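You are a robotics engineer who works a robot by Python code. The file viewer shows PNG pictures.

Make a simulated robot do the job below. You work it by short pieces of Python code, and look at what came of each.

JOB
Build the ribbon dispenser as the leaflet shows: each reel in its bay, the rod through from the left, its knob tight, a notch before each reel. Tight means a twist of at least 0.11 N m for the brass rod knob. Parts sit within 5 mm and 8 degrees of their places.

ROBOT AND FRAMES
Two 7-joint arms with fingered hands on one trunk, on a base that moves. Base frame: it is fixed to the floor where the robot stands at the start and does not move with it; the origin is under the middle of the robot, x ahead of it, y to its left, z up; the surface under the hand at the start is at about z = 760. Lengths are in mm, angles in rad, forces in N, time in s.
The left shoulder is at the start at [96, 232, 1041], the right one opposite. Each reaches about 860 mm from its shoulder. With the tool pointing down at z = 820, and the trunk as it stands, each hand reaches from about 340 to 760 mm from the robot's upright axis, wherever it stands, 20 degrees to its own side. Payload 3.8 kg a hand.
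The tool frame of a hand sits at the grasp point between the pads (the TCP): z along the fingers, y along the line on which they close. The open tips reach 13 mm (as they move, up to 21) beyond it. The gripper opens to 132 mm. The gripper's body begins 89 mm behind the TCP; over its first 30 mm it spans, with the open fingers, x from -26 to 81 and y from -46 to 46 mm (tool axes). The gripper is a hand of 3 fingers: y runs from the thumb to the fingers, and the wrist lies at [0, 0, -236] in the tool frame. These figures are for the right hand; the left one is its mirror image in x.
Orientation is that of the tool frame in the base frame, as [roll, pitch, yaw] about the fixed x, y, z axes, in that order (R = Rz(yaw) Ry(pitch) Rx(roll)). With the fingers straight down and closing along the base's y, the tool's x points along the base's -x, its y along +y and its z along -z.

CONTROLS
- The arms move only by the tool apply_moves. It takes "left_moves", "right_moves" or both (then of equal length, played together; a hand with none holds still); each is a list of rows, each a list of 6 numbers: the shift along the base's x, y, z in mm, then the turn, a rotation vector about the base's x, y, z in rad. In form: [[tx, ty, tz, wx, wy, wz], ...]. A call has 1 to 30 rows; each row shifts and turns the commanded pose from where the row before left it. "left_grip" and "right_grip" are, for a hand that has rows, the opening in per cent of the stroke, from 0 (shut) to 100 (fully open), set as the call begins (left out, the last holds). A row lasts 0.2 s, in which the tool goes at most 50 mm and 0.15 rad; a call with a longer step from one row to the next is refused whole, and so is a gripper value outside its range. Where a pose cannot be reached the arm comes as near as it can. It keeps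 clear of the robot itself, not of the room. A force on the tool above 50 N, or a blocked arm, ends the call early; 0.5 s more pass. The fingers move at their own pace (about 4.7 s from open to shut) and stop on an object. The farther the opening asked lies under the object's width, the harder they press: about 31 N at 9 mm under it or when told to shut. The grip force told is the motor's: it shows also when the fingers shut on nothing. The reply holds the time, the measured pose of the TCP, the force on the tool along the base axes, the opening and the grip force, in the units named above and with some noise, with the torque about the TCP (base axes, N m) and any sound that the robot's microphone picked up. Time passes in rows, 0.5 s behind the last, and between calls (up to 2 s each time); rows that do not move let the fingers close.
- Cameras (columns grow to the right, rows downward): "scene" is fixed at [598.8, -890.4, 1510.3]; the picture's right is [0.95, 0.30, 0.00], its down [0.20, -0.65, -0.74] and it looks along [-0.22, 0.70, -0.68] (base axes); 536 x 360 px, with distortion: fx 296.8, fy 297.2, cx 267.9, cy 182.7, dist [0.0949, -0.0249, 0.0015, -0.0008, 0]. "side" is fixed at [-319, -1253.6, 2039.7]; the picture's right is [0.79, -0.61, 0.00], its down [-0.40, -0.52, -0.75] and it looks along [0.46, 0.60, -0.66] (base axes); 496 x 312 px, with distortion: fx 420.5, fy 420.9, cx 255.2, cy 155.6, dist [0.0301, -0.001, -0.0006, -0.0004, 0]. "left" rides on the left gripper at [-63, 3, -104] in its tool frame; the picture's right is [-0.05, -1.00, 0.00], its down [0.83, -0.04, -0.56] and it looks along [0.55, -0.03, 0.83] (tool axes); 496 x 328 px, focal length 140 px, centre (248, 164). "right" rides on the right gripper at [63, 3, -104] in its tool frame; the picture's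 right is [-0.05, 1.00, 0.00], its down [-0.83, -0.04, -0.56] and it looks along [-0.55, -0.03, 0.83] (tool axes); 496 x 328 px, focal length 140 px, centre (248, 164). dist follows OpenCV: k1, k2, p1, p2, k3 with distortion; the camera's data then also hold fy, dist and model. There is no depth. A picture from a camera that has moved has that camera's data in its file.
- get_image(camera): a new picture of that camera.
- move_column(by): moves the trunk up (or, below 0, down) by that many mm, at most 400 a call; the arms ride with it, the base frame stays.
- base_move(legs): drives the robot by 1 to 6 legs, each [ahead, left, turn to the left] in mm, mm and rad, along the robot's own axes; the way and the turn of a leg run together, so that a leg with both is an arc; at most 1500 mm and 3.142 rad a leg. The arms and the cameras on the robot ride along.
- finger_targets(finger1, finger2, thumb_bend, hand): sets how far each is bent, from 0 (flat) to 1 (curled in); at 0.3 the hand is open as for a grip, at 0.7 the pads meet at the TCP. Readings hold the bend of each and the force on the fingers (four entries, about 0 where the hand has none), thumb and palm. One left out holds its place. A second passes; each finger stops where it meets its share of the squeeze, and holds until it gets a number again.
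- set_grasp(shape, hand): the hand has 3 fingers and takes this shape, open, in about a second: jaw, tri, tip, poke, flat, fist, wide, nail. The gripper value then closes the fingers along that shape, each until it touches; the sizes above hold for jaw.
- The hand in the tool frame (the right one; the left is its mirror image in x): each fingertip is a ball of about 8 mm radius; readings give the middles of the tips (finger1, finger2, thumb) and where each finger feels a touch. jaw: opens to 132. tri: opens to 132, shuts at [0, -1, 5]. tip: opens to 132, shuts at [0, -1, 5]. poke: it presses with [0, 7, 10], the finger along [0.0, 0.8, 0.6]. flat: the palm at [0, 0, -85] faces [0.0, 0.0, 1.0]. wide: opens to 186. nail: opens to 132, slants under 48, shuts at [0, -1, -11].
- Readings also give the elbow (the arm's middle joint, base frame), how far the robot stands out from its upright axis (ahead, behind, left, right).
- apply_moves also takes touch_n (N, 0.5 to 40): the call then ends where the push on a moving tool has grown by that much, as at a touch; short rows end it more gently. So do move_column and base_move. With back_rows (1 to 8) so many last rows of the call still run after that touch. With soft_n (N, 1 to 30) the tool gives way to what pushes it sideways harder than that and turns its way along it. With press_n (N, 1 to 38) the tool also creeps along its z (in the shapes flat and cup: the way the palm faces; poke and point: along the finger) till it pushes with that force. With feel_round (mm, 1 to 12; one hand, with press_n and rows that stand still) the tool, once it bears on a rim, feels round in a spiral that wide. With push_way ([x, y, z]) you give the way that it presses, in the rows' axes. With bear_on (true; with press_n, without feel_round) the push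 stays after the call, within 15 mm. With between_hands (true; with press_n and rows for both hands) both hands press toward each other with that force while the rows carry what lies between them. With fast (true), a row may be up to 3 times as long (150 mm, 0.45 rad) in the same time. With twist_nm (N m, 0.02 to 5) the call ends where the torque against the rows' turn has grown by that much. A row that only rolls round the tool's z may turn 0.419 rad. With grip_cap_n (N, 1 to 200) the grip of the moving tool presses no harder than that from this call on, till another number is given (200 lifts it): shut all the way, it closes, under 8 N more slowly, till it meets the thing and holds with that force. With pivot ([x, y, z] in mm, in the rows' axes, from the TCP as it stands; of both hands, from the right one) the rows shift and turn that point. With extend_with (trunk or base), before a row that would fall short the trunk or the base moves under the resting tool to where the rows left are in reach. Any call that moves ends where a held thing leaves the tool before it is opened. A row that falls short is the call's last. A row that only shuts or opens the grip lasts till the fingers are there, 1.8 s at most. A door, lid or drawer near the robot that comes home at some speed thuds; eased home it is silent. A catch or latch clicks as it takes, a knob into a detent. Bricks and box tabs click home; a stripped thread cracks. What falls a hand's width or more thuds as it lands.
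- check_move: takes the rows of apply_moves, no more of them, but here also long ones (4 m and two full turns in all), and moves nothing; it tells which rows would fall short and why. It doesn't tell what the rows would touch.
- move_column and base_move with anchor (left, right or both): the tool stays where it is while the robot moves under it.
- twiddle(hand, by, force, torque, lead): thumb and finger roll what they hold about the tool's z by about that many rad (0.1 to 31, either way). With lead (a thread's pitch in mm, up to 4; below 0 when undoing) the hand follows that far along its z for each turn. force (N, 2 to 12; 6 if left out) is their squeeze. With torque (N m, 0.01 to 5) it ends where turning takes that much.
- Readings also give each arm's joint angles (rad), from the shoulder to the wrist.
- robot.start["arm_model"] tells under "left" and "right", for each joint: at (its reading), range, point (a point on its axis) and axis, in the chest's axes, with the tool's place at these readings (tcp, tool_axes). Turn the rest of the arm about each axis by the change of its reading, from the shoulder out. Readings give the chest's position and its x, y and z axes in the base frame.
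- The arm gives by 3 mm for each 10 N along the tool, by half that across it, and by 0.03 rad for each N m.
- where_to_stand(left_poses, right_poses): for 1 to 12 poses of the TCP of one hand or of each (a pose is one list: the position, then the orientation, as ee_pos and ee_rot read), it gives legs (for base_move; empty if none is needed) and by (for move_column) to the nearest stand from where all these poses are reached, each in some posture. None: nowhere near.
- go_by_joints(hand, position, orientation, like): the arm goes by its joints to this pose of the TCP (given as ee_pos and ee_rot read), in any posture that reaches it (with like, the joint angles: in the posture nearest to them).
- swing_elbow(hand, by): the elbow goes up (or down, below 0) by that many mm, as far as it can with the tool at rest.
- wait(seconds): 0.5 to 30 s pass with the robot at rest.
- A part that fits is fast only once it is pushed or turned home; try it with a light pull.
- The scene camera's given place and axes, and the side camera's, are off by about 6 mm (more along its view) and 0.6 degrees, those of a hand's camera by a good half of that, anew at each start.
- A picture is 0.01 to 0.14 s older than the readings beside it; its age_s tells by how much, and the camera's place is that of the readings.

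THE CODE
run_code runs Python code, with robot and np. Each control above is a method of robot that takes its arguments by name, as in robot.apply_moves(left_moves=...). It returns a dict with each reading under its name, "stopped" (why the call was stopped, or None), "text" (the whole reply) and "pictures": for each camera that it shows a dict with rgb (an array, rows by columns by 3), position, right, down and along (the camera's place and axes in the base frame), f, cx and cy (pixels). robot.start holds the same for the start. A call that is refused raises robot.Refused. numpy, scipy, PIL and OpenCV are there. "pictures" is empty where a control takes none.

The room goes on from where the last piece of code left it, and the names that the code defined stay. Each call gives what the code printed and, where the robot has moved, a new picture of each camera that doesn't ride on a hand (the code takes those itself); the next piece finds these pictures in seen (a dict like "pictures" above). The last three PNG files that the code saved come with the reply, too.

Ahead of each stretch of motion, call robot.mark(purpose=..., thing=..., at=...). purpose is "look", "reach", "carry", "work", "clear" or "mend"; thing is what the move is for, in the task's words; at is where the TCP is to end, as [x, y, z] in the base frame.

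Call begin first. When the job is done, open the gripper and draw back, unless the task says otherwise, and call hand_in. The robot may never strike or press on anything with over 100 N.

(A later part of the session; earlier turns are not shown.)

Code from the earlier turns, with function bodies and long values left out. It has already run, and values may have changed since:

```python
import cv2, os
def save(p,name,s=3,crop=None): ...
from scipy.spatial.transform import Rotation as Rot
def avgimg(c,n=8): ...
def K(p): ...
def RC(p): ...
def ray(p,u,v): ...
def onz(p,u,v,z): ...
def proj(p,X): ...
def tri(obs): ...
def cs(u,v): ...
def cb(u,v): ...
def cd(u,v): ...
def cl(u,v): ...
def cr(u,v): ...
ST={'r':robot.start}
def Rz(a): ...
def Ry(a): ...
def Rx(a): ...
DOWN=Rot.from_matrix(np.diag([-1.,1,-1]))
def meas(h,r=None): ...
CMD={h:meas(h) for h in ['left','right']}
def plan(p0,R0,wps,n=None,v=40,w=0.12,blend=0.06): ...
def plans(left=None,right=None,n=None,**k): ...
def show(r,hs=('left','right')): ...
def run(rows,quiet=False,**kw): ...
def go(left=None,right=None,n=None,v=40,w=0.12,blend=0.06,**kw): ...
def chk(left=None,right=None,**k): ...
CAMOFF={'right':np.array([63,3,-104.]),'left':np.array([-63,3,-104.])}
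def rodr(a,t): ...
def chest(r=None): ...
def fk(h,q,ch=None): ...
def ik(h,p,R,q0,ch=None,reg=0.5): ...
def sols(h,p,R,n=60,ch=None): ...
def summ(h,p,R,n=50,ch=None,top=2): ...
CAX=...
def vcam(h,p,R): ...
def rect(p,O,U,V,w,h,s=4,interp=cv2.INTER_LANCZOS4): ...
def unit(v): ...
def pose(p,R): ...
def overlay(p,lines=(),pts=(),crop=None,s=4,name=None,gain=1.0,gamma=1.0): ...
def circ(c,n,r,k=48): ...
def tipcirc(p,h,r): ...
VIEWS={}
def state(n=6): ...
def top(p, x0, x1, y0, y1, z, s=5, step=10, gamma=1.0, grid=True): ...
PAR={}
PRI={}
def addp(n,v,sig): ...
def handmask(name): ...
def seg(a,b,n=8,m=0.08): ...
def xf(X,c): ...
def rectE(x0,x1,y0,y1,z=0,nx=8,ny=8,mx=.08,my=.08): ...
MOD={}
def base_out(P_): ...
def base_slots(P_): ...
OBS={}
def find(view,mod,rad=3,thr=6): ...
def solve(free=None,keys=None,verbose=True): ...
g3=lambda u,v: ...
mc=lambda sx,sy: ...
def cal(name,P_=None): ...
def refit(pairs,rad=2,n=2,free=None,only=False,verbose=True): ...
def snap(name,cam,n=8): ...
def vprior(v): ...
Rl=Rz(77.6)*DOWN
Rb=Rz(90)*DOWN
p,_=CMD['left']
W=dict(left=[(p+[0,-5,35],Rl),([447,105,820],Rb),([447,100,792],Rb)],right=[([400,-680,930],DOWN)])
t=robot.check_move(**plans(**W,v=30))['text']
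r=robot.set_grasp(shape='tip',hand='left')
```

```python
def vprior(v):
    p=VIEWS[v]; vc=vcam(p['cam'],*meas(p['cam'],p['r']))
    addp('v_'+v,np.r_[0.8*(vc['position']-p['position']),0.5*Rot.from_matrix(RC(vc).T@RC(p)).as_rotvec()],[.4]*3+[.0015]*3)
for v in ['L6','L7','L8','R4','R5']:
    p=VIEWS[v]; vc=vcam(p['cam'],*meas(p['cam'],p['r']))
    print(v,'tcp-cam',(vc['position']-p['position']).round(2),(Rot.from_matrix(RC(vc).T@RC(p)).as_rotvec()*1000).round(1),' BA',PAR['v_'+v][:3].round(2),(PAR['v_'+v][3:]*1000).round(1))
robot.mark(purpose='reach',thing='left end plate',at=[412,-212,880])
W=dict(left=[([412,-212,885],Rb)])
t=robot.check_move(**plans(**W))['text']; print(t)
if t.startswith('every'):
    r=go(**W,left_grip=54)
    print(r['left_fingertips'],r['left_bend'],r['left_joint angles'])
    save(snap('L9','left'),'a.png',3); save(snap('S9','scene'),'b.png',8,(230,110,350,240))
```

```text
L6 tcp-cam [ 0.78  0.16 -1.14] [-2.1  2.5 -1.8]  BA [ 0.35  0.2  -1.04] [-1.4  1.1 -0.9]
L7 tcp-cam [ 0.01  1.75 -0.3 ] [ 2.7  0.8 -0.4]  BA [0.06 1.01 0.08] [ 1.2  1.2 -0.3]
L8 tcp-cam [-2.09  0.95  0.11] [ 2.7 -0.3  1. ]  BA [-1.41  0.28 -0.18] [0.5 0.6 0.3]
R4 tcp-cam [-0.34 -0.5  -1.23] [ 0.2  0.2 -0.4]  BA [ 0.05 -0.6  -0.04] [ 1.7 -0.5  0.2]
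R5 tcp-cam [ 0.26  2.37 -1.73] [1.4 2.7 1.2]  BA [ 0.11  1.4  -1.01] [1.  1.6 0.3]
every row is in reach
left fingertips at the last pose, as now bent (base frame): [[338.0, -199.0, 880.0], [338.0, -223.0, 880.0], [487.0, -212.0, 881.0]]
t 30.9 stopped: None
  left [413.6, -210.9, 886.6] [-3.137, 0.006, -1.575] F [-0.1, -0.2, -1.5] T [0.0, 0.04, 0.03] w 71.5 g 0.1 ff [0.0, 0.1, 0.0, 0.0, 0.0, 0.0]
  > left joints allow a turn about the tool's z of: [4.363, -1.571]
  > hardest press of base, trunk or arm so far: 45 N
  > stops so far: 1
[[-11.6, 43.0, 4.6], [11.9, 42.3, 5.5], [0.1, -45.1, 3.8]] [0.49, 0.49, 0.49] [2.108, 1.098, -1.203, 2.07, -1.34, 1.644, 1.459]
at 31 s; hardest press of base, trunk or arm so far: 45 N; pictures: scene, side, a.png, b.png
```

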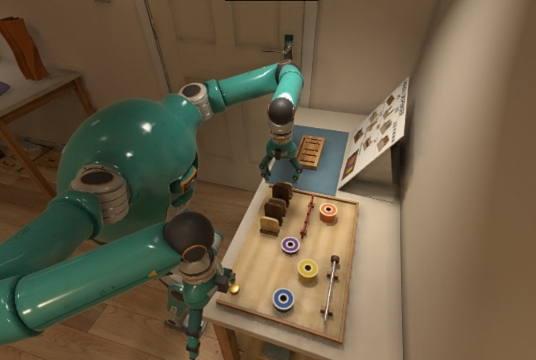

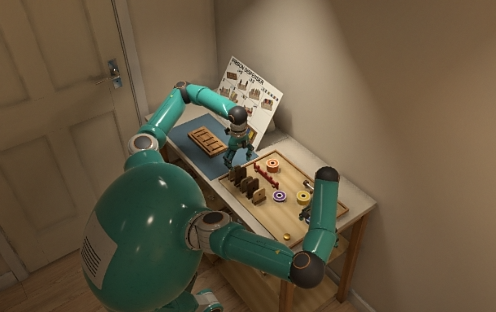

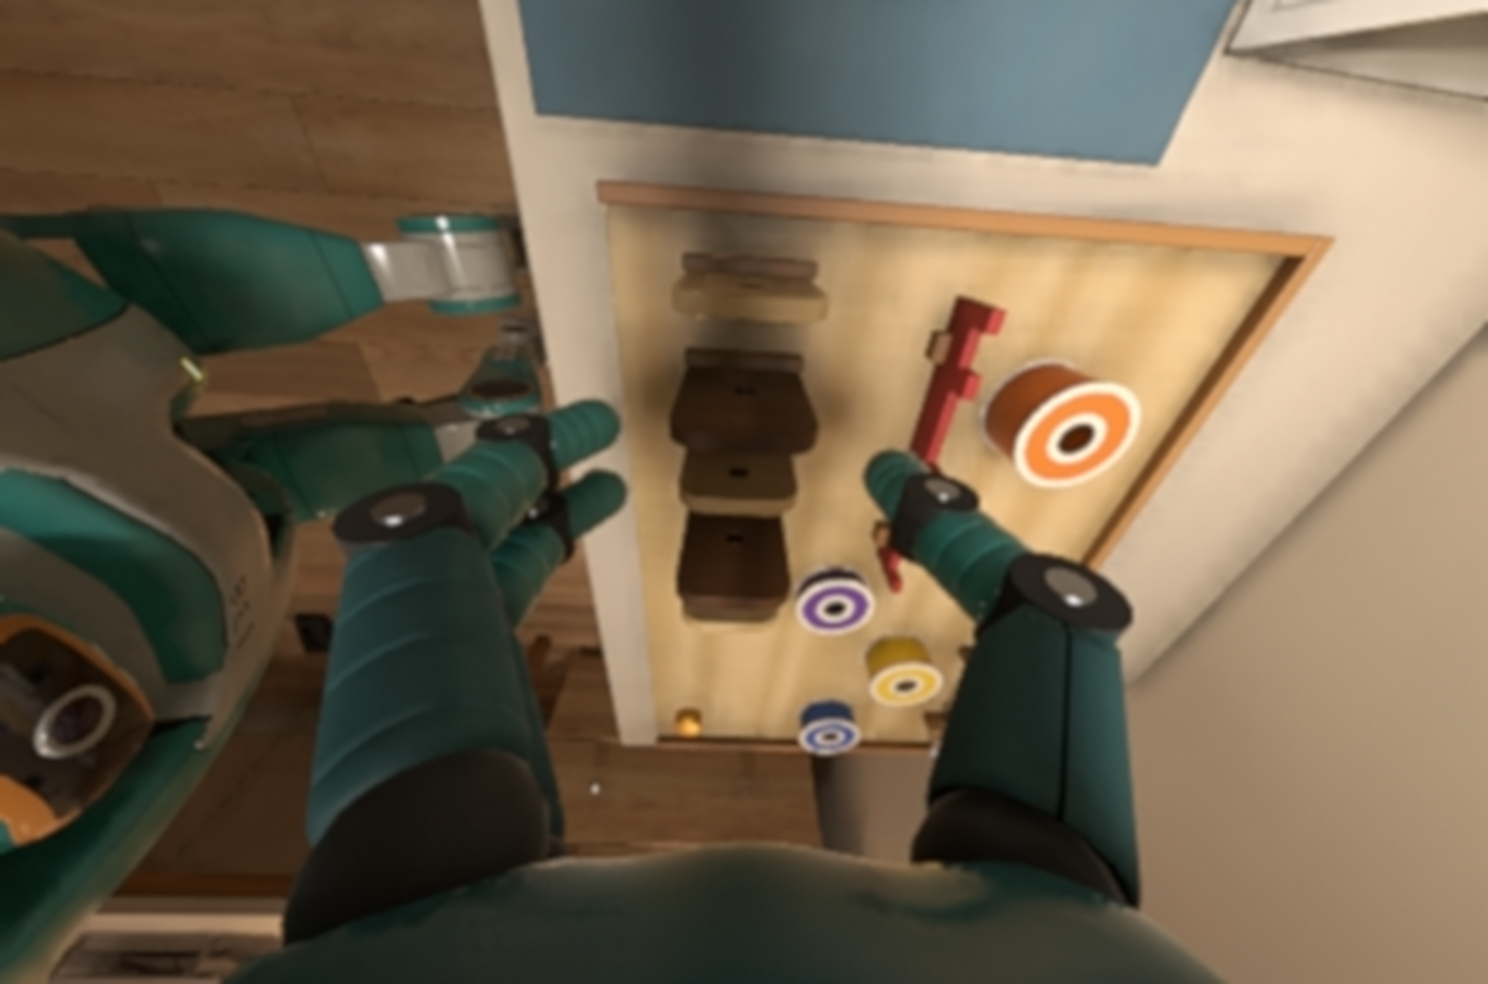

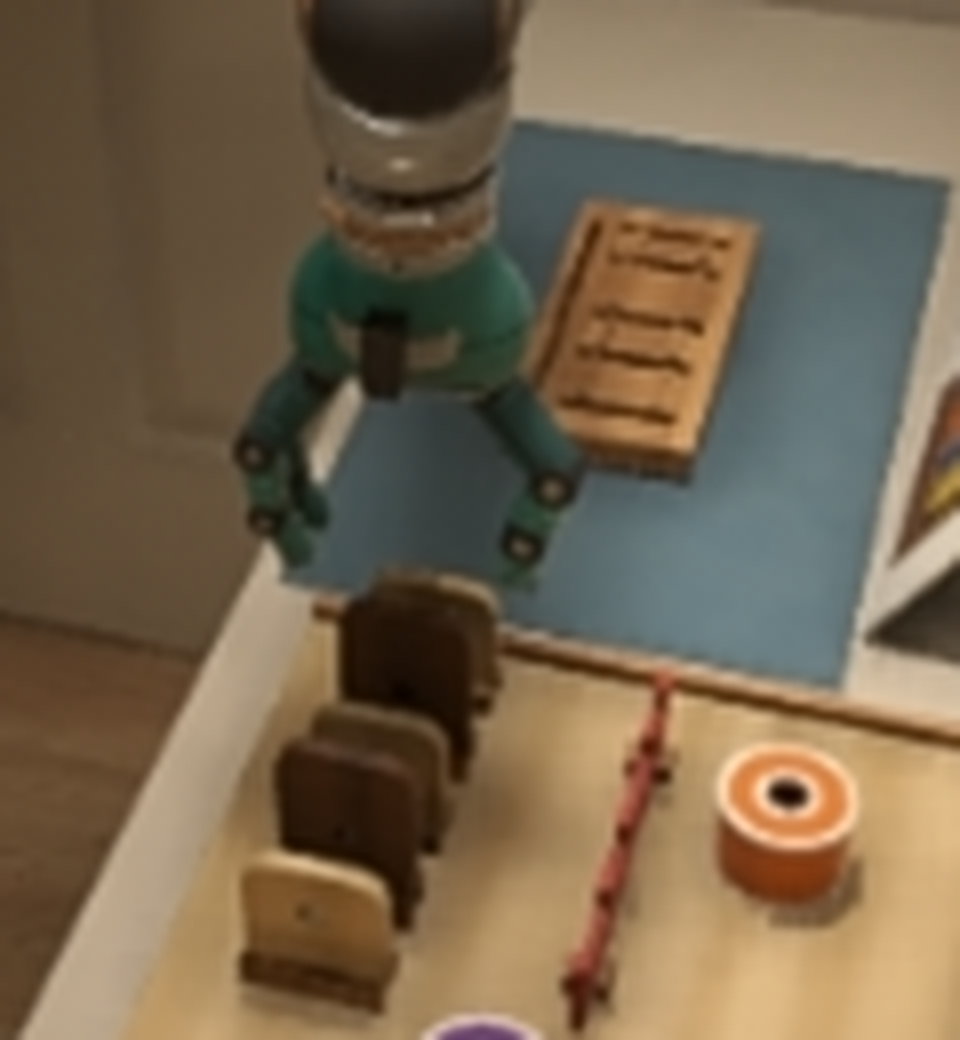

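```python
addp('pld',[27.3,3.5,28,48,12,4.8,40],[2,1,4,4,4,1,3])  # half width, half thickness, top(div), top(end), corner r, hole r, bottom
def plR(c): return rodr([0,0,1],np.radians(c[3]))@rodr([1,0,0],np.radians(c[4]))@rodr([0,1,0],np.radians(c[5]))
def plateE(P_,c,end,bottom=False):
    hw,ht,t0,t1,rc,hr,bt=P_['pld']; T=t1 if end else t0; E=[]
    for s in(-1,1):
        E.append(seg([-hw+rc,s*ht,T],[hw-rc,s*ht,T],8,0))
        for sx in(-1,1):
            E.append(seg([sx*hw,s*ht,-36 if bottom else -20],[sx*hw,s*ht,T-rc],8,0))
            a=np.radians(np.linspace(15,75,4)); E.append(np.c_[sx*(hw-rc+rc*np.cos(a)),np.full(4,s*ht),T-rc+rc*np.sin(a)])
        E.append(circ([0,s*ht,0],[0,1,0],hr,8))
        if bottom: E.append(seg([-hw,s*ht,-bt],[hw,s*ht,-bt],12,.1))
    R=plR(c); return [e@R.T+c[:3] for e in E]
def plate_sd(X,c,end):
    hw,ht,t0,t1,rc,hr,bt=PAR['pld']; T=t1 if end else t0; Y=(X-c[:3])@plR(c)
    qx=abs(Y[...,0])-hw+rc; qz=Y[...,2]-T+rc; d=np.hypot(np.maximum(qx,0),np.maximum(qz,0))+np.minimum(np.maximum(qx,qz),0)-rc
    return np.maximum(np.maximum(d,abs(Y[...,1])-ht),-bt-Y[...,2])
PLEND={}
def addplate(n,c,end,sig=[4,4,3,1.5,2,.3],bottom=False):
    addp(n,c,sig); PLEND[n]=end; MOD[n]=lambda P_:plateE(P_,P_[n],end,bottom)
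for i,(x,y) in enumerate([(413,-172),(412.5,-214),(412,-258),(411.5,-301),(411,-342.5)]): addplate('p%d'%(i+1),[x,y,807,-.5,0,0],i%2==1,[4,4,1,1.5,2,.3])
OCC={}
_find0=find
def find(view,mod,rad=3,thr=6):
    n=_find0(view,mod,rad,thr if mod not in PLEND else 3.5)
    if n and view in OCC:
        o=OBS[view,mod]; X=np.concatenate(MOD[mod](PAR))[o[:,0].astype(int)]; c=cal(view)['position']; d=c-X; d/=np.linalg.norm(d,axis=1)[:,None]
        Q=X[:,None]+d[:,None]*np.arange(1,200,1.)[None,:,None]; ok=np.ones(len(X),bool)
        for pl in OCC[view]: ok&=(plate_sd(Q,PAR[pl],PLEND[pl]) if isinstance(pl,str) else pl(Q)).min(1)>(-0.02 if pl==mod else 1.5)
        if ok.any(): OBS[view,mod]=o[ok]
        else: OBS.pop((view,mod))
        return ok.sum()
    return n
# finger geometry for masks: knuckle and distal joint from the tip
def handmask(name):
    p=VIEWS[name]
    if '_m' in p: return p['_m']
    m=np.zeros(p['rgb'].shape[:2],np.uint8); h=p['cam']
    if h in('left','right'):
        r=p.get('r',robot.start); vc=vcam(h,[0,0,0],Rot.identity()); du=4 if h=='right' else 0
        for f in r[h+'_fingertips']:
            f=np.array(f); sg=np.sign(f[1]); a=abs(f[1])
            k1=np.array([f[0],sg*np.interp(a,[8,43,74],[26,56,80]),np.interp(a,[8,43,74],[-8,-12,-16])]); k2=np.array([f[0],sg*np.interp(a,[8,43,74],[45,66,70]),np.interp(a,[8,43,74],[-32,-41,-44])]); b=np.array([f[0],32*sg,-88])
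            for A,B,r0,r1 in [(f,k1,8,11),(k1,k2,11,13),(k2,b,13,15)]:
                for s in np.linspace(0,1,12):
                    X=A+(B-A)*s; cv2.fillPoly(m,[(proj(vc,circ(X,X-vc['position'],r0+(r1-r0)*s,16))+[du,0]).clip(-3000,3000).astype(np.int32)],1)
        m[276:]=1; m=cv2.dilate(m,np.ones((5,5),np.uint8))
    p['_m']=m; return m
PL=['p%d'%i for i in range(1,6)]
for v in ['R3','R4','R5','L9','L8','R0','L0']: OCC[v]=PL
refit([('L9',m) for m in['mat','orange','purple','yellow','blue']],rad=1.5,free=['v_L9'],only=True,verbose=2)
refit([(v,m) for v in['R3','R4','L9','R5','L8'] for m in PL],rad=2.5,n=4,free=PL+['pld'],only=True)
E=sum([MOD[m](PAR) for m in PL],[])
overlay(cal('R3'),E,crop=(185,10,395,110),s=7.5,name='a.png',gamma=.7);overlay(cal('R4'),E,crop=(330,40,496,130),s=9,name='b.png',gamma=.7);overlay(cal('L9'),E,crop=(190,75,320,215),s=8,name='c.png',gamma=.6);
```

```text
L9/mat:25:0.11 L9/orange:36:0.25 L9/purple:36:0.41 L9/yellow:34:0.47 L9/blue:36:0.59
v_L9 [0.02, -0.21, 0.11, 0.0, 0.0, -0.0] +- [0.28, 0.21, 0.22, 0.0, 0.0, 0.0]
R3/p1:53:0.16 R3/p2:57:0.15 R3/p3:57:0.18 R3/p4:32:0.43 R3/p5:57:0.25 R4/p2:8:0.51 R4/p3:32:0.35 R4/p4:55:0.20 R4/p5:57:0.29 L9/p1:55:0.23 L9/p2:44:0.30 L9/p3:55:0.30 L9/p4:52:0.41 L9/p5:30:0.49 R5/p4:1:0.49 R5/p5:39:0.38 L8/p1:58:0.29 L8/p2:40:0.39 L8/p4:16:0.53
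p1 [412.88, -174.6, 810.15, -0.43, -1.24, -0.06] +- [0.1, 0.12, 0.25, 0.21, 0.33, 0.26]
p2 [412.5, -216.25, 810.03, -0.66, -0.34, -0.07] +- [0.09, 0.16, 0.25, 0.26, 0.25, 0.22]
p3 [412.04, -258.17, 811.03, -0.56, -0.16, -0.0] +- [0.1, 0.13, 0.25, 0.24, 0.36, 0.26]
p4 [411.37, -300.03, 810.76, -0.56, -0.49, -0.08] +- [0.11, 0.29, 0.26, 0.26, 0.4, 0.23]
p5 [411.23, -341.95, 810.73, -0.42, -0.35, 0.02] +- [0.09, 0.14, 0.24, 0.25, 0.38, 0.25]
pld [28.51, 3.82, 24.98, 44.82, 13.34, 4.64, 40.0] +- [0.05, 0.03, 0.24, 0.26, 0.21, 0.11, 3.0]
at 31 s; hardest press of base, trunk or arm so far: 45 N; pictures: a.png, b.png, c.png
```

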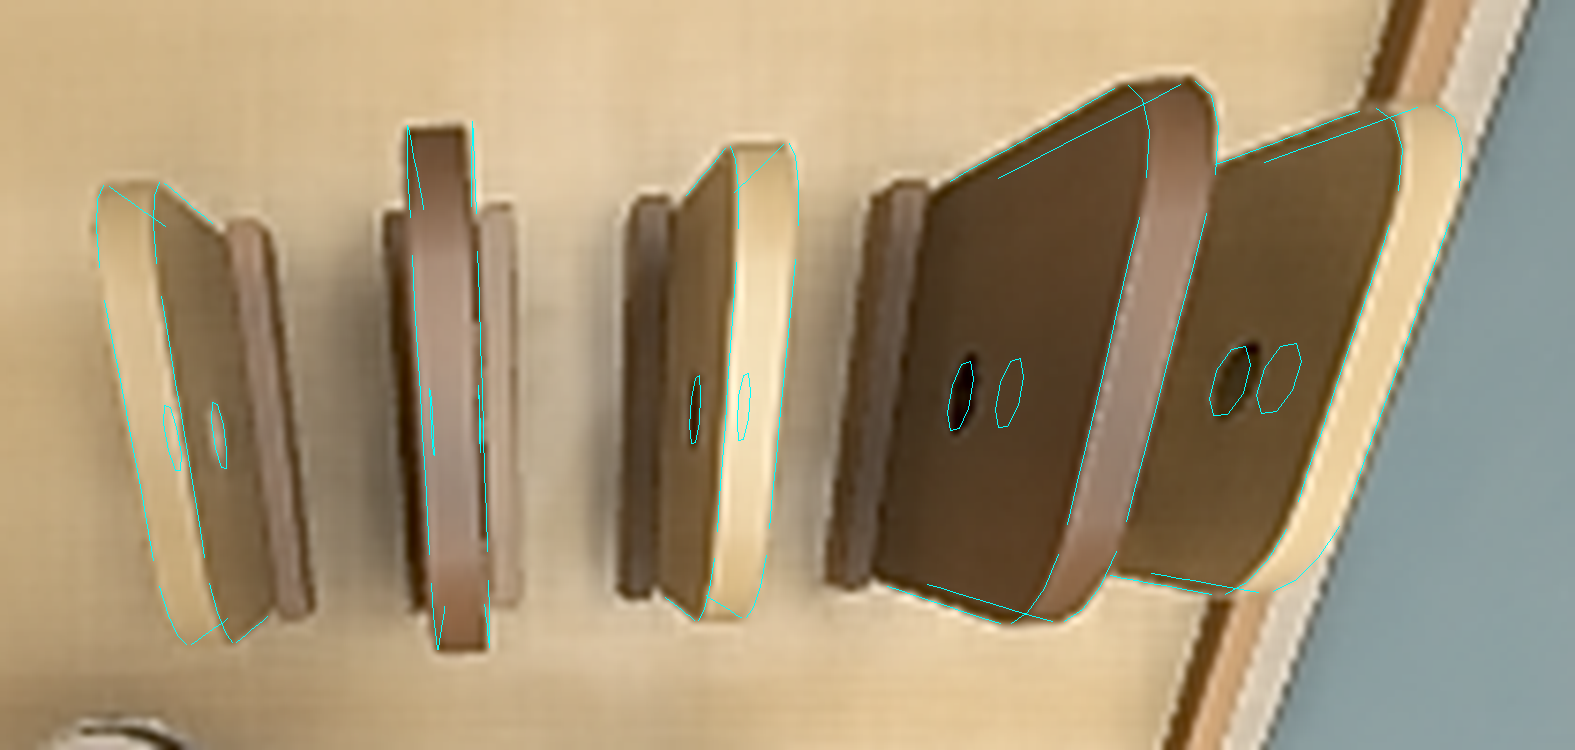

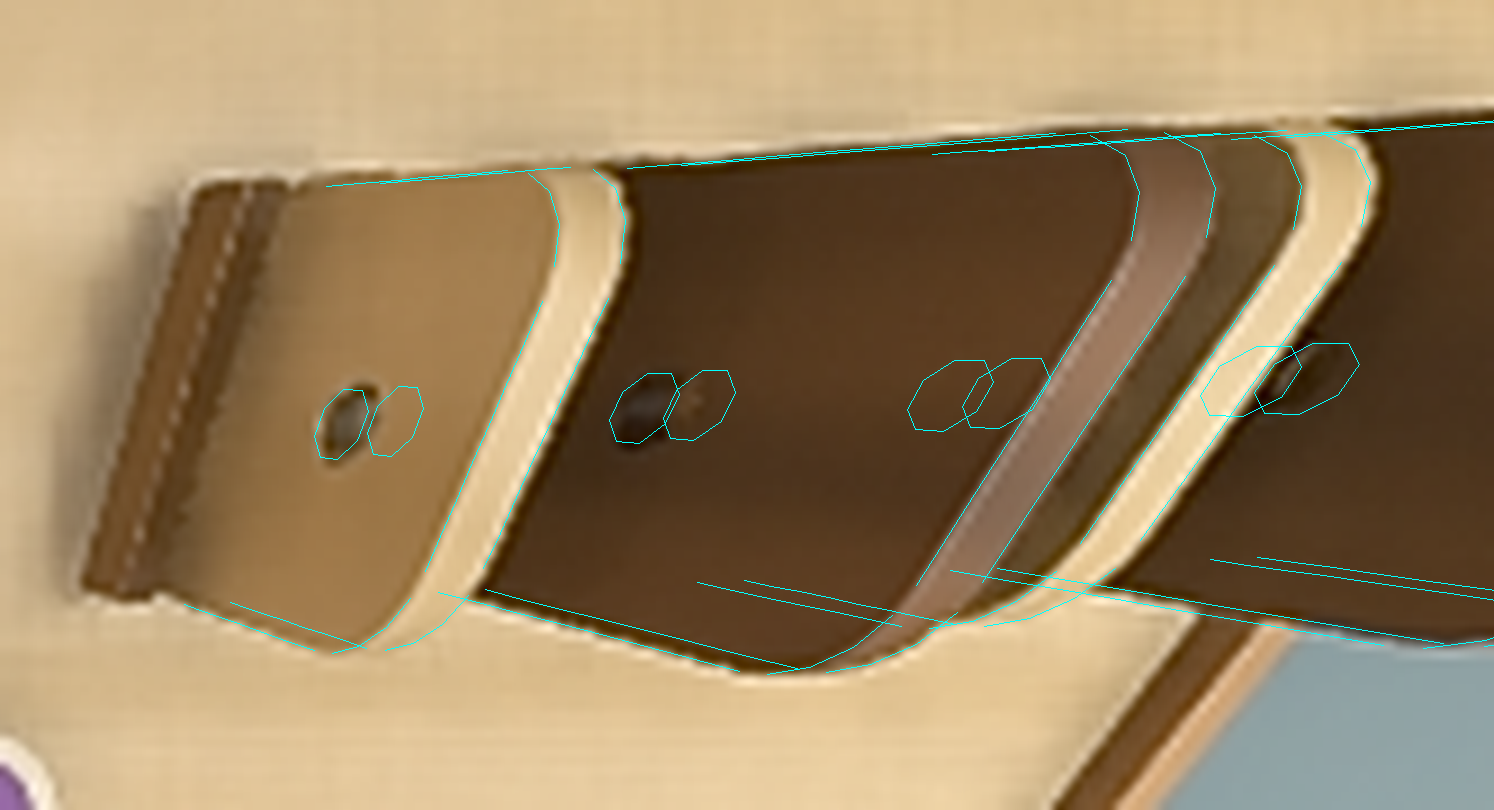

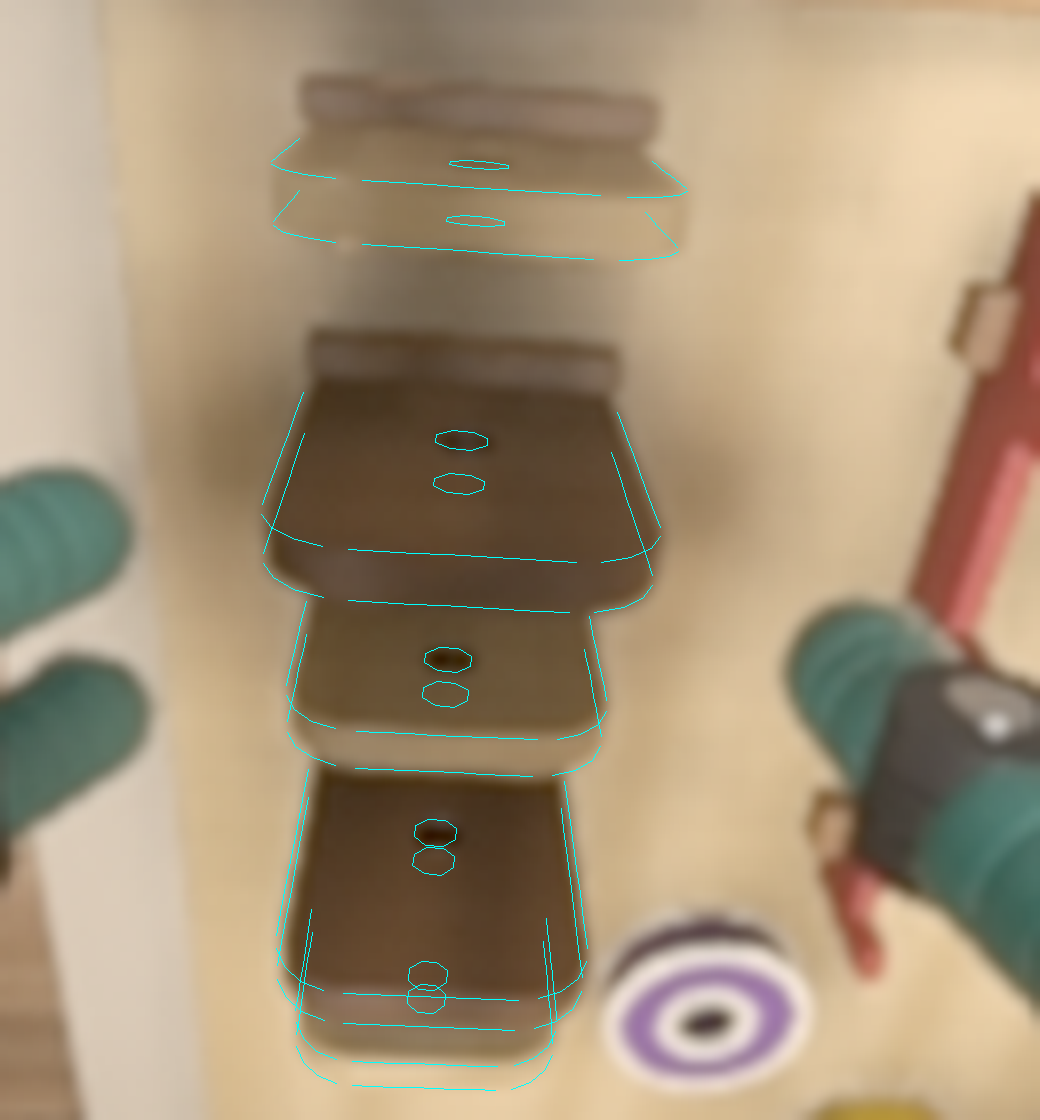

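```python
for v in VIEWS:
    if VIEWS[v]['cam'] in CMD and v[0]!='T': vprior(v)
for n_ in PL: PRI[n_][1][2]=5
solve(verbose=False)
refit([k for k in OBS if k[1] in PL or k[0]=='L9'],rad=2.5,n=3,verbose=2)
E=sum([MOD[m](PAR) for m in PL+['orange','purple','yellow','blue','mat']],[])
overlay(cal('L9'),E,crop=(170,25,400,260),s=5,name='c.png',gamma=.6);
```

```text
L1/baseA:129:0.13 L2/baseA:120:0.15 L3/baseA:137:0.19 L0/mat:60:0.08 L1/mat:82:0.07 L2/mat:82:0.07 L3/mat:84:0.11 R0/mat:67:0.12 R2/mat:14:0.15 R3/mat:22:0.11 S0/mat:99:0.13 L0/baseA:119:0.22 L0/purple:36:0.28 L0/yellow:22:0.16 L0/blue:6:0.04 R0/orange:35:0.22 R0/purple:36:0.14 R0/yellow:32:0.27 R0/blue:33:0.20 R2/orange:14:0.10 R3/orange:36:0.14 R3/purple:36:0.30 R3/yellow:4:0.09 R3/blue:36:0.20 S0/orange:36:0.18 S0/purple:36:0.15 S0/yellow:33:0.08 S0/blue:36:0.05 Tleft/tipleft:30:0.19 Tright/tipright:30:0.16 L6/base:126:0.15 L6/mat:34:0.09 L7/base:130:0.14 L7/mat:52:0.07 L8/base:130:0.11 L8/mat:62:0.09 R4/purple:29:0.19 R4/yellow:36:0.11 R4/blue:36:0.15 R4/mat:19:0.52 R5/orange:34:0.12 R5/purple:17:0.06 R5/blue:21:0.07 R5/mat:3:0.82 L9/mat:25:0.12 L9/orange:36:0.11 L9/purple:36:0.39 L9/yellow:32:0.53 L9/blue:30:0.51 R3/p1:55:0.16 R3/p2:57:0.13 R3/p3:57:0.09 R3/p4:32:0.19 R3/p5:56:0.11 R4/p2:9:0.16 R4/p3:31:0.12 R4/p4:55:0.20 R4/p5:58:0.18 L9/p1:56:0.14 L9/p2:46:0.25 L9/p3:54:0.27 L9/p4:54:0.22 L9/p5:30:0.19 R5/p4:1:0.15 R5/p5:39:0.23 L8/p1:58:0.44 L8/p2:40:0.42 L8/p4:18:0.29
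cam_left [-0.6126, -0.7708, -0.9546, -0.0021, 0.0061, -0.0028] +- [0.274, 0.339, 0.464, 0.001, 0.001, 0.001]
cam_right [-2.2947, -2.2329, 2.3795, -0.0032, -0.0079, 0.0011] +- [0.273, 0.358, 0.452, 0.002, 0.001, 0.001]
cam_scene [-6.0098, -2.4627, -15.393, 0.0007, -0.0107, 0.0189] +- [2.461, 2.014, 1.75, 0.002, 0.002, 0.003]
cam_side [0.8214, 0.5362, -6.412, -0.004, -0.0003, -0.0022] +- [5.621, 5.685, 9.073, 0.003, 0.003, 0.005]
pp [-0.45, -0.36] +- [0.13, 0.17]
mat [457.12, 95.67, 761.43, -0.48] +- [0.29, 0.28, 0.53, 0.05]
matd [132.45, 214.97] +- [0.14, 0.16]
based [48.48, 102.19] +- [0.09, 0.19]
slots [79.74, 50.74, -0.48, -35.6, -79.45] +- [0.16, 0.13, 0.13, 0.16, 0.22]
slotd [5.96, 29.47, 4.15, -37.33, 3.4, 84.45] +- [0.07, 0.07, 0.04, 0.09, 0.05, 0.18]
baseA [479.38, 323.15, 782.57, -12.37] +- [0.33, 0.35, 0.6, 0.07]
reeld [7.9, 10.5, 23.3, 26.5] +- [0.08, 3.0, 0.06, 3.0]
orange [575.09, -229.62, 807.82] +- [0.36, 0.31, 0.58]
purple [487.73, -380.06, 786.12] +- [0.36, 0.33, 0.56]
yellow [553.76, -450.13, 800.43] +- [0.43, 0.39, 0.6]
blue [510.72, -546.68, 792.75] +- [0.45, 0.41, 0.61]
v_L1 [-0.73, 0.62, 0.52, 0.0, -0.0, 0.0] +- [0.36, 0.34, 0.26, 0.0, 0.0, 0.0]
v_L2 [-0.49, 0.23, 0.08, 0.0, -0.0, 0.0] +- [0.31, 0.28, 0.26, 0.0, 0.0, 0.0]
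v_L3 [0.7, -0.29, -0.96, 0.0, -0.0, -0.0] +- [0.29, 0.28, 0.25, 0.0, 0.0, 0.0]
v_L0 [-0.48, -0.42, 0.85, -0.0, 0.0, 0.0] +- [0.35, 0.36, 0.26, 0.0, 0.0, 0.0]
v_R0 [0.26, -0.72, 0.25, -0.0, 0.0, -0.0] +- [0.37, 0.36, 0.33, 0.0, 0.0, 0.0]
v_R2 [0.18, 0.25, -0.74, 0.0, 0.0, -0.0] +- [0.35, 0.32, 0.38, 0.0, 0.0, 0.0]
v_R3 [-0.12, 0.6, -0.11, 0.0, 0.0, 0.0] +- [0.28, 0.27, 0.27, 0.0, 0.0, 0.0]
v_Tleft [0.02, -0.01, 0.09, -0.0, -0.0, -0.0] +- [0.14, 0.14, 0.14, 0.0, 0.0, 0.0]
v_Tright [0.05, -0.03, -0.08, 0.0, -0.0, -0.0] +- [0.14, 0.15, 0.14, 0.0, 0.0, 0.0]
tipr [7.22] +- [0.26]
stand0 [0.21, 1.4, -0.0] +- [0.44, 0.39, 0.0]
v_L4 [0.56, 0.2, -0.79, -0.0, 0.0, -0.0] +- [0.4, 0.4, 0.4, 0.0, 0.0, 0.0]
v_R4 [0.29, -0.44, -0.99, 0.0, -0.0, -0.0] +- [0.3, 0.3, 0.28, 0.0, 0.0, 0.0]
v_L5 [0.28, 0.68, 0.66, 0.0, 0.0, 0.0] +- [0.4, 0.4, 0.4, 0.0, 0.0, 0.0]
v_L6 [0.45, 0.34, -1.23, -0.0, 0.0, -0.0] +- [0.24, 0.24, 0.21, 0.0, 0.0, 0.0]
v_R5 [0.2, 1.99, -1.47, 0.0, 0.0, 0.0] +- [0.34, 0.36, 0.35, 0.0, 0.0, 0.0]
v_L7 [0.1, 1.32, 0.1, 0.0, 0.0, -0.0] +- [0.27, 0.28, 0.22, 0.0, 0.0, 0.0]
v_L8 [-1.5, 0.69, -0.09, -0.0, -0.0, 0.0] +- [0.26, 0.27, 0.22, 0.0, 0.0, 0.0]
base [449.27, 102.19, 783.12, 0.04] +- [0.27, 0.31, 0.56, 0.07]
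v_L9 [0.01, 0.03, 0.02, -0.0, 0.0, -0.0] +- [0.28, 0.29, 0.25, 0.0, 0.0, 0.0]
pld [28.53, 3.85, 23.55, 43.8, 13.62, 4.79, 40.0] +- [0.06, 0.03, 0.23, 0.3, 0.2, 0.1, 3.0]
p1 [413.16, -174.55, 811.31, -0.55, -1.15, -0.06] +- [0.28, 0.29, 0.57, 0.22, 0.33, 0.26]
p2 [412.82, -216.35, 811.11, -0.66, -0.24, -0.04] +- [0.28, 0.31, 0.59, 0.26, 0.26, 0.21]
p3 [412.46, -258.2, 811.61, -0.18, 0.28, -0.07] +- [0.29, 0.31, 0.57, 0.24, 0.37, 0.26]
p4 [412.14, -300.99, 811.14, -0.3, -1.17, -0.06] +- [0.3, 0.4, 0.6, 0.25, 0.42, 0.23]
p5 [411.85, -342.32, 811.63, -0.31, -0.36, 0.0] +- [0.31, 0.32, 0.56, 0.25, 0.37, 0.25]
v_R1 [1.19, 1.26, 0.92, 0.0, 0.0, 0.0] +- [0.4, 0.4, 0.4, 0.0, 0.0, 0.0]
at 31 s; hardest press of base, trunk or arm so far: 45 N; pictures: c.png
```

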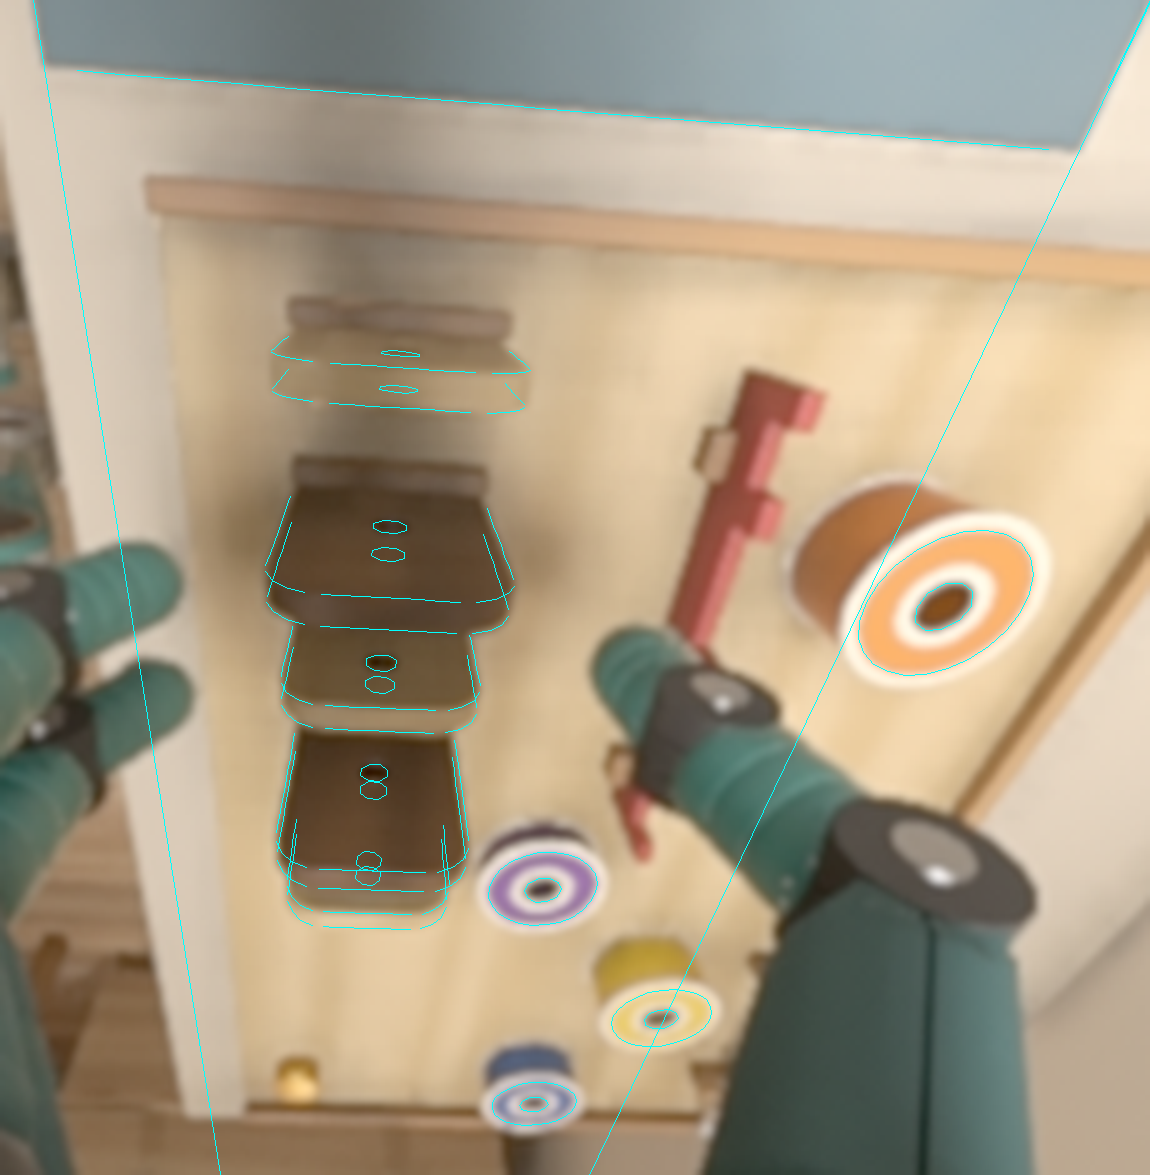

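```python
def aim(h,p,R,pt=(0,0,0),rot=True):
    # commanded pose that puts tool point pt at p, given the present offset between reading and command
    pm,Rm=meas(h); pc,Rc_=CMD[h]
    return (np.array(p,float)-R.apply(pt)-(pm-pc),(Rm*Rc_.inv()).inv()*R if rot else R)
def tips(h,r=None):
    r=r or ST['r']; p,R=meas(h,r); return p+R.apply(r[h+'_fingertips'])
PIN=np.array([-5.9,-1.2,4.3])
def Rpin(yaw): return Rz(90+10.0+yaw)*DOWN
robot.mark(purpose='reach',thing='left end plate',at=[413,-222,836])
a=aim('left',[412.8,-216.3,832],Rpin(-0.5),PIN)
r=go(left=[(a[0]+[0,0,28],a[1]),a],v=16,w=0.08)
print(tips('left'))
save(snap('L10','left'),'a.png',6,(130,70,370,230))
```

```text
t 32.3 stopped: None
  left [409.8, -222.4, 833.1] [3.138, -0.006, -1.407] F [0.5, -0.4, 0.3] T [0.03, 0.01, 0.0] w 71.5 g 0.1 ff [0.1, 0.0, 0.0, 0.1, 0.1, 0.0]
  > left joints allow a turn about the tool's z of: [4.538, -1.396]
  > hardest press of base, trunk or arm so far: 45 N
  > stops so far: 1
[[ 365.472 -217.996  828.585]
 [ 369.993 -241.073  827.824]
 [ 454.303 -215.17   829.139]]
at 32 s; hardest press of base, trunk or arm so far: 45 N; pictures: scene, side, a.png
```

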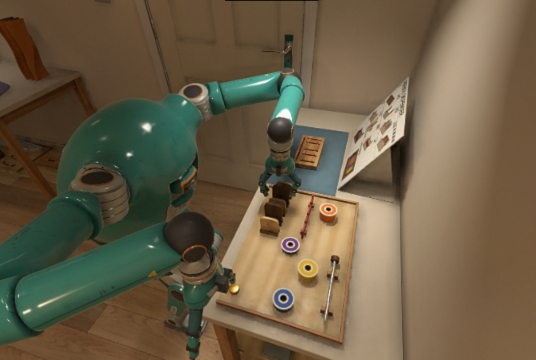

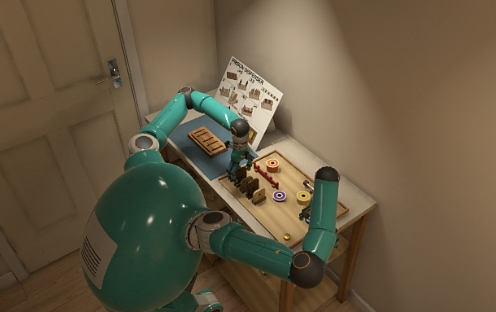

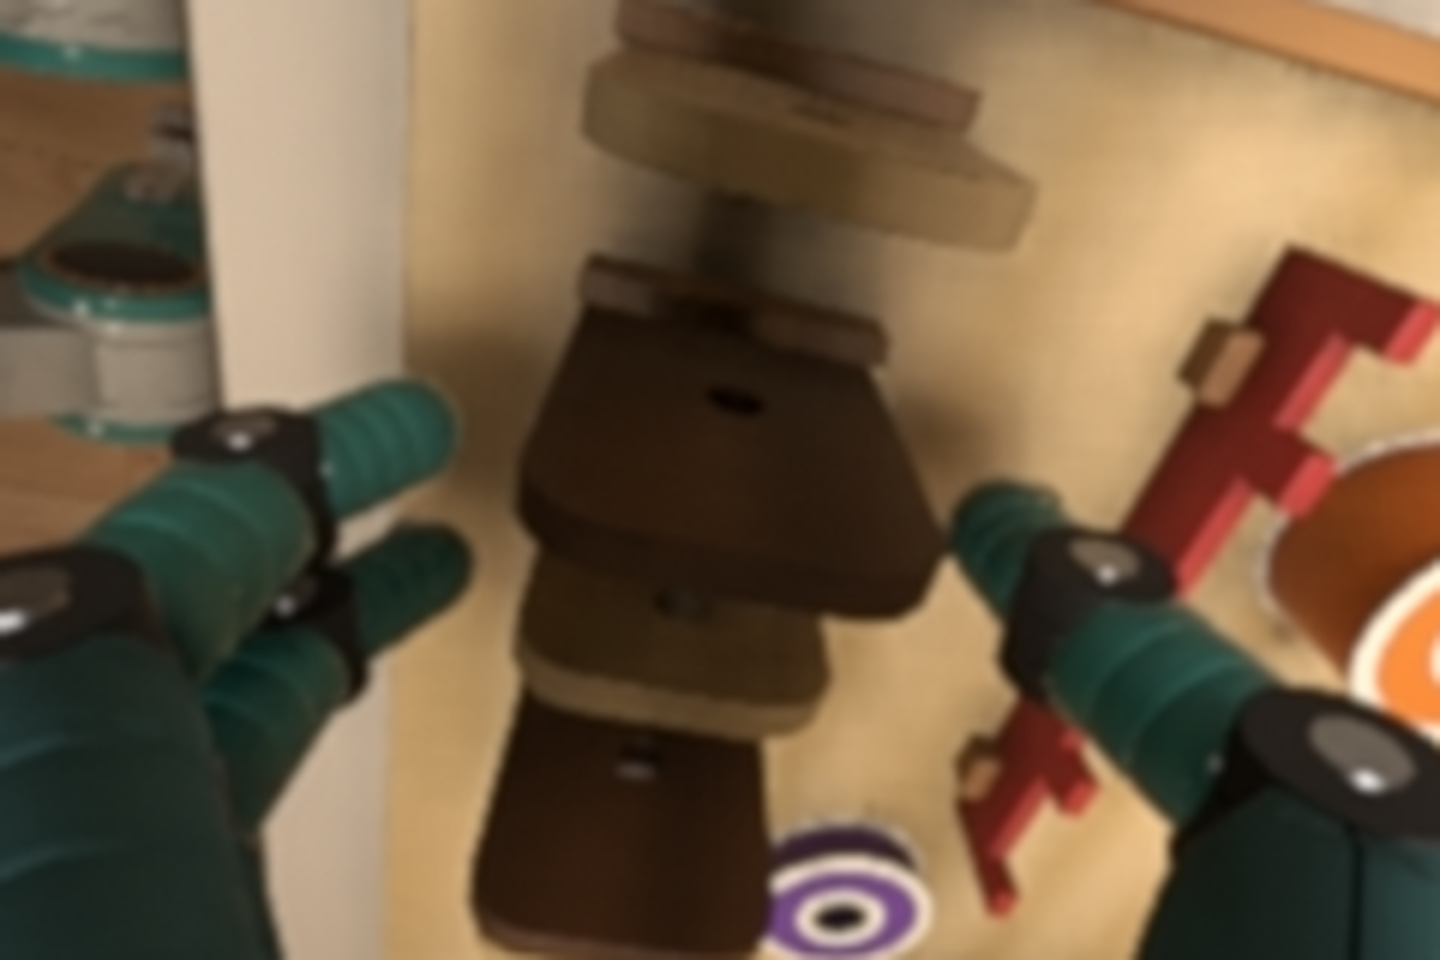

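```python
def toolpose(v):
    # tool pose implied by the fitted camera of view v
    p=VIEWS[v]; h=p['cam']; d=PAR['v_'+v]; Rc_=Rot.from_rotvec(d[3:]).as_matrix()@Rot.from_matrix(RC(p).T).as_matrix()
    R=Rot.from_matrix(Rc_@CAX[h]); return np.array(p['position'])+d[:3]-R.apply(CAMOFF[h]),R
OCC['L10']=PL
PRI['v_L10'][1][:3]=1.5
refit([('L10',m) for m in PL+['mat','orange']],rad=2,free=['v_L10'],only=True,verbose=2)
t,R=toolpose('L10'); print(t,R.as_euler('xyz'),CMD['left'][0],CMD['left'][1].as_euler('xyz'))
print(VIEWS['L10']['position']-meas('left')[1].apply(CAMOFF['left']))
for v in ['L6','L7','L8','L9','L10']:
    r=VIEWS[v]['r']; print(v,meas('left',r)[0]-VIEWS[v]['cmd'][0],meas('left',r)[0]-fk('left',r['left_joint angles'],chest(r))[0],r['chest position'])
```

```text
L10/p1:50:0.33 L10/p2:45:0.23 L10/p3:42:0.21 L10/p4:51:0.15 L10/p5:9:0.25 L10/mat:19:0.06 L10/orange:28:0.11
v_L10 [-1.87, 0.17, 2.13, -0.0, 0.0, -0.0] +- [0.15, 0.11, 0.1, 0.0, 0.0, 0.0]
[ 411.119 -223.493  834.282] [ 3.139 -0.007 -1.407] [ 410.99  -223.417  834.7  ] [ 3.136 -0.005 -1.401]
[ 412.926 -223.521  832.059]
L6 [ 0.1  0.  -0.1] [-0.579 -0.881 -1.854] [31.9, -316.7, 1030.7]
L7 [ 0.2  1.  -0.5] [-0.603  0.324 -1.652] [31.9, -316.7, 1030.7]
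L8 [-0.1  1.1 -0.2] [-1.482  0.74  -1.246] [31.9, -316.7, 1030.7]
L9 [1.6 1.1 1.6] [ 0.694 -0.855 -0.175] [32.0, -316.7, 1029.9]
L10 [-1.19   1.017 -1.6  ] [-2.662  0.031 -1.734] [32.1, -316.7, 1029.9]
at 32 s; hardest press of base, trunk or arm so far: 45 N; pictures: none, as the robot has not moved
```

```python
def audit(vs):
    for v in vs:
        old=PAR['v_'+v].copy(),PRI['v_'+v][1].copy(); PRI['v_'+v][1][:3]=3
        solve(free=['v_'+v],keys=[k for k in OBS if k[0]==v],verbose=False)
        t,R=toolpose(v); h=VIEWS[v]['cam']; m=meas(h,VIEWS[v]['r']); c=VIEWS[v].get('cmd',m)
        print(v,'fit-read',(t-m[0]).round(2),((R*m[1].inv()).as_rotvec()*1e3).round(1),'fit-cmd',(t-c[0]).round(2),((R*c[1].inv()).as_rotvec()*1e3).round(1))
        PAR['v_'+v]=old[0]; PRI['v_'+v][1][:]=old[1]
vprior('L10'); solve(verbose=False)
audit(['L2','L3','L6','L7','L8','L9','L10','R3','R4','R5'])
for k in ['cam_left','cam_right','base','p2','p4','pld']: print(k,PAR[k])
t,R=toolpose('L10'); print(t+R.apply(ST['r']['left_fingertips']), t+R.apply([[-11.8,32.8,4.6],[0,-35.2,4]]))
overlay(cal('L10'),sum([MOD[m](PAR) for m in PL],[])+[circ(x,x-cal('L10')['position'],7.3) for x in t+R.apply(ST['r']['left_fingertips'])],crop=(170,70,330,200),s=8,name='c.png',gamma=.6);
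```

```text
L2 fit-read [ 0.17  0.19 -0.91] [ 0.3  0.5 -0.2] fit-cmd [ 0.17  0.19 -0.91] [ 0.3  0.5 -0.2]
L3 fit-read [ 0.21 -0.6  -0.15] [ 0.2 -0.   1. ] fit-cmd [ 0.21 -0.6  -0.15] [ 0.2 -0.   1. ]
L6 fit-read [-0.13  0.39 -0.27] [ 1.2 -1.8  0.9] fit-cmd [-0.03  0.39 -0.37] [ 1.2 -6.7 -1.1]
L7 fit-read [ 0.13 -0.61  0.52] [-1.5  0.3  0.1] fit-cmd [0.33 0.39 0.02] [ 3.5 -5.3 -4.1]
L8 fit-read [ 0.55 -0.58 -0.13] [-2.5  0.2 -0.8] fit-cmd [ 0.45  0.52 -0.33] [ 2.5 -4.4 -5. ]
L9 fit-read [-1.3   0.46 -0.23] [-1.   1.1 -0.2] fit-cmd [0.3  1.56 1.37] [ 5.  -3.5 -4.4]
L10 fit-read [ 1.15 -0.84  0.81] [-1.1 -0.8  0. ] fit-cmd [-0.04  0.18 -0.79] [-1.6 -2.8 -6.2]
R3 fit-read [-0.02  0.08 -0.39] [ 1.  -0.1  1.4] fit-cmd [-0.02  0.08 -0.39] [ 1.  -0.1  1.4]
R4 fit-read [0.93 0.14 0.22] [ 1.3 -1.3  0.4] fit-cmd [-0.77  0.54  1.02] [-0.3  1.7  4.9]
R5 fit-read [-0.08 -0.43  0.09] [-1.1 -1.4 -1.3] fit-cmd [ 0.02  1.97 -1.11] [-0.5  1.6  3.3]
cam_left [-0.522 -0.578 -1.123 -0.002  0.006 -0.003]
cam_right [-2.274 -2.26   2.296 -0.004 -0.008  0.001]
base [449.301 102.264 783.26    0.02 ]
p2 [ 412.73  -216.073  810.999   -0.594   -0.162   -0.029]
p4 [ 412.009 -301.203  811.054   -0.317   -1.67    -0.061]
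pld [28.504  3.828 23.651 43.675 13.621  4.784 40.   ]
[[ 366.6   -218.851  829.28 ]
 [ 371.127 -241.928  828.56 ]
 [ 455.429 -216.001  829.941]] [[ 376.63  -216.988  829.251]
 [ 445.645 -217.521  829.766]]
at 32 s; hardest press of base, trunk or arm so far: 45 N; pictures: c.png
```

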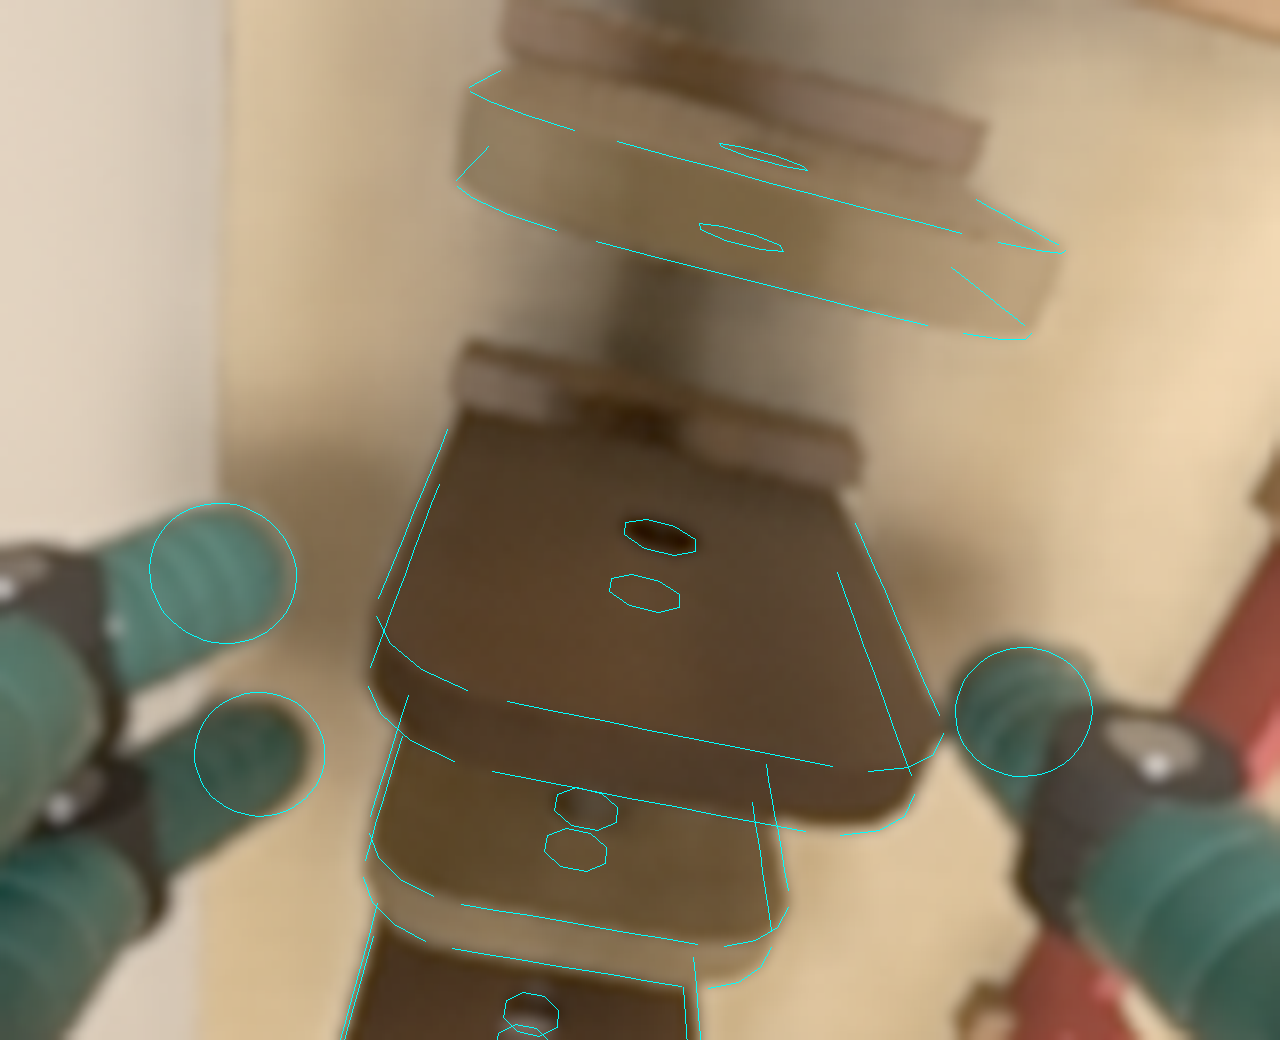

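```python
def aim(h,p,R,pt=(0,0,0),off=None):
    return (np.array(p,float)-R.apply(pt)-(np.array(off) if off is not None else 0),R)
r=run({'left_moves':[[1.4,1.2,0.5,0,0,0]]+[[0]*6]*5},left_grip=34)
print(r['left_fingertips'],r['left_bend'])
snap('L11','left');OCC['L11']=PL
overlay(cal('L11'),MOD['p2'](PAR),crop=(170,70,330,200),s=8,name='c.png',gamma=.6);
```

```text
t 33.9 stopped: None
  left [412.3, -222.8, 834.2] [3.138, -0.006, -1.407] F [0.1, 0.3, 0.3] T [-0.02, 0.01, 0.04] w 46.8 g 3.9 ff [5.4, 0.0, 0.1, 0.0, 5.1, 0.0]
  > left_mean force: [-0.11, 0.02, 0.13]
  > left_touch: [[-10.3, 31.5, 5.4], -, [-0.8, -25.8, 5.2]]
  > right_mean force: [0.03, -0.06, 0.09]
  > left joints allow a turn about the tool's z of: [4.538, -1.396]
  > hardest press of base, trunk or arm so far: 45 N
  > stops so far: 1
[[-12.4, 37.1, 6.3], [12.2, 24.7, 5.6], [0.0, -33.0, 5.1]] [0.52, 0.6, 0.56]
at 34 s; hardest press of base, trunk or arm so far: 45 N; pictures: scene, side, c.png
```

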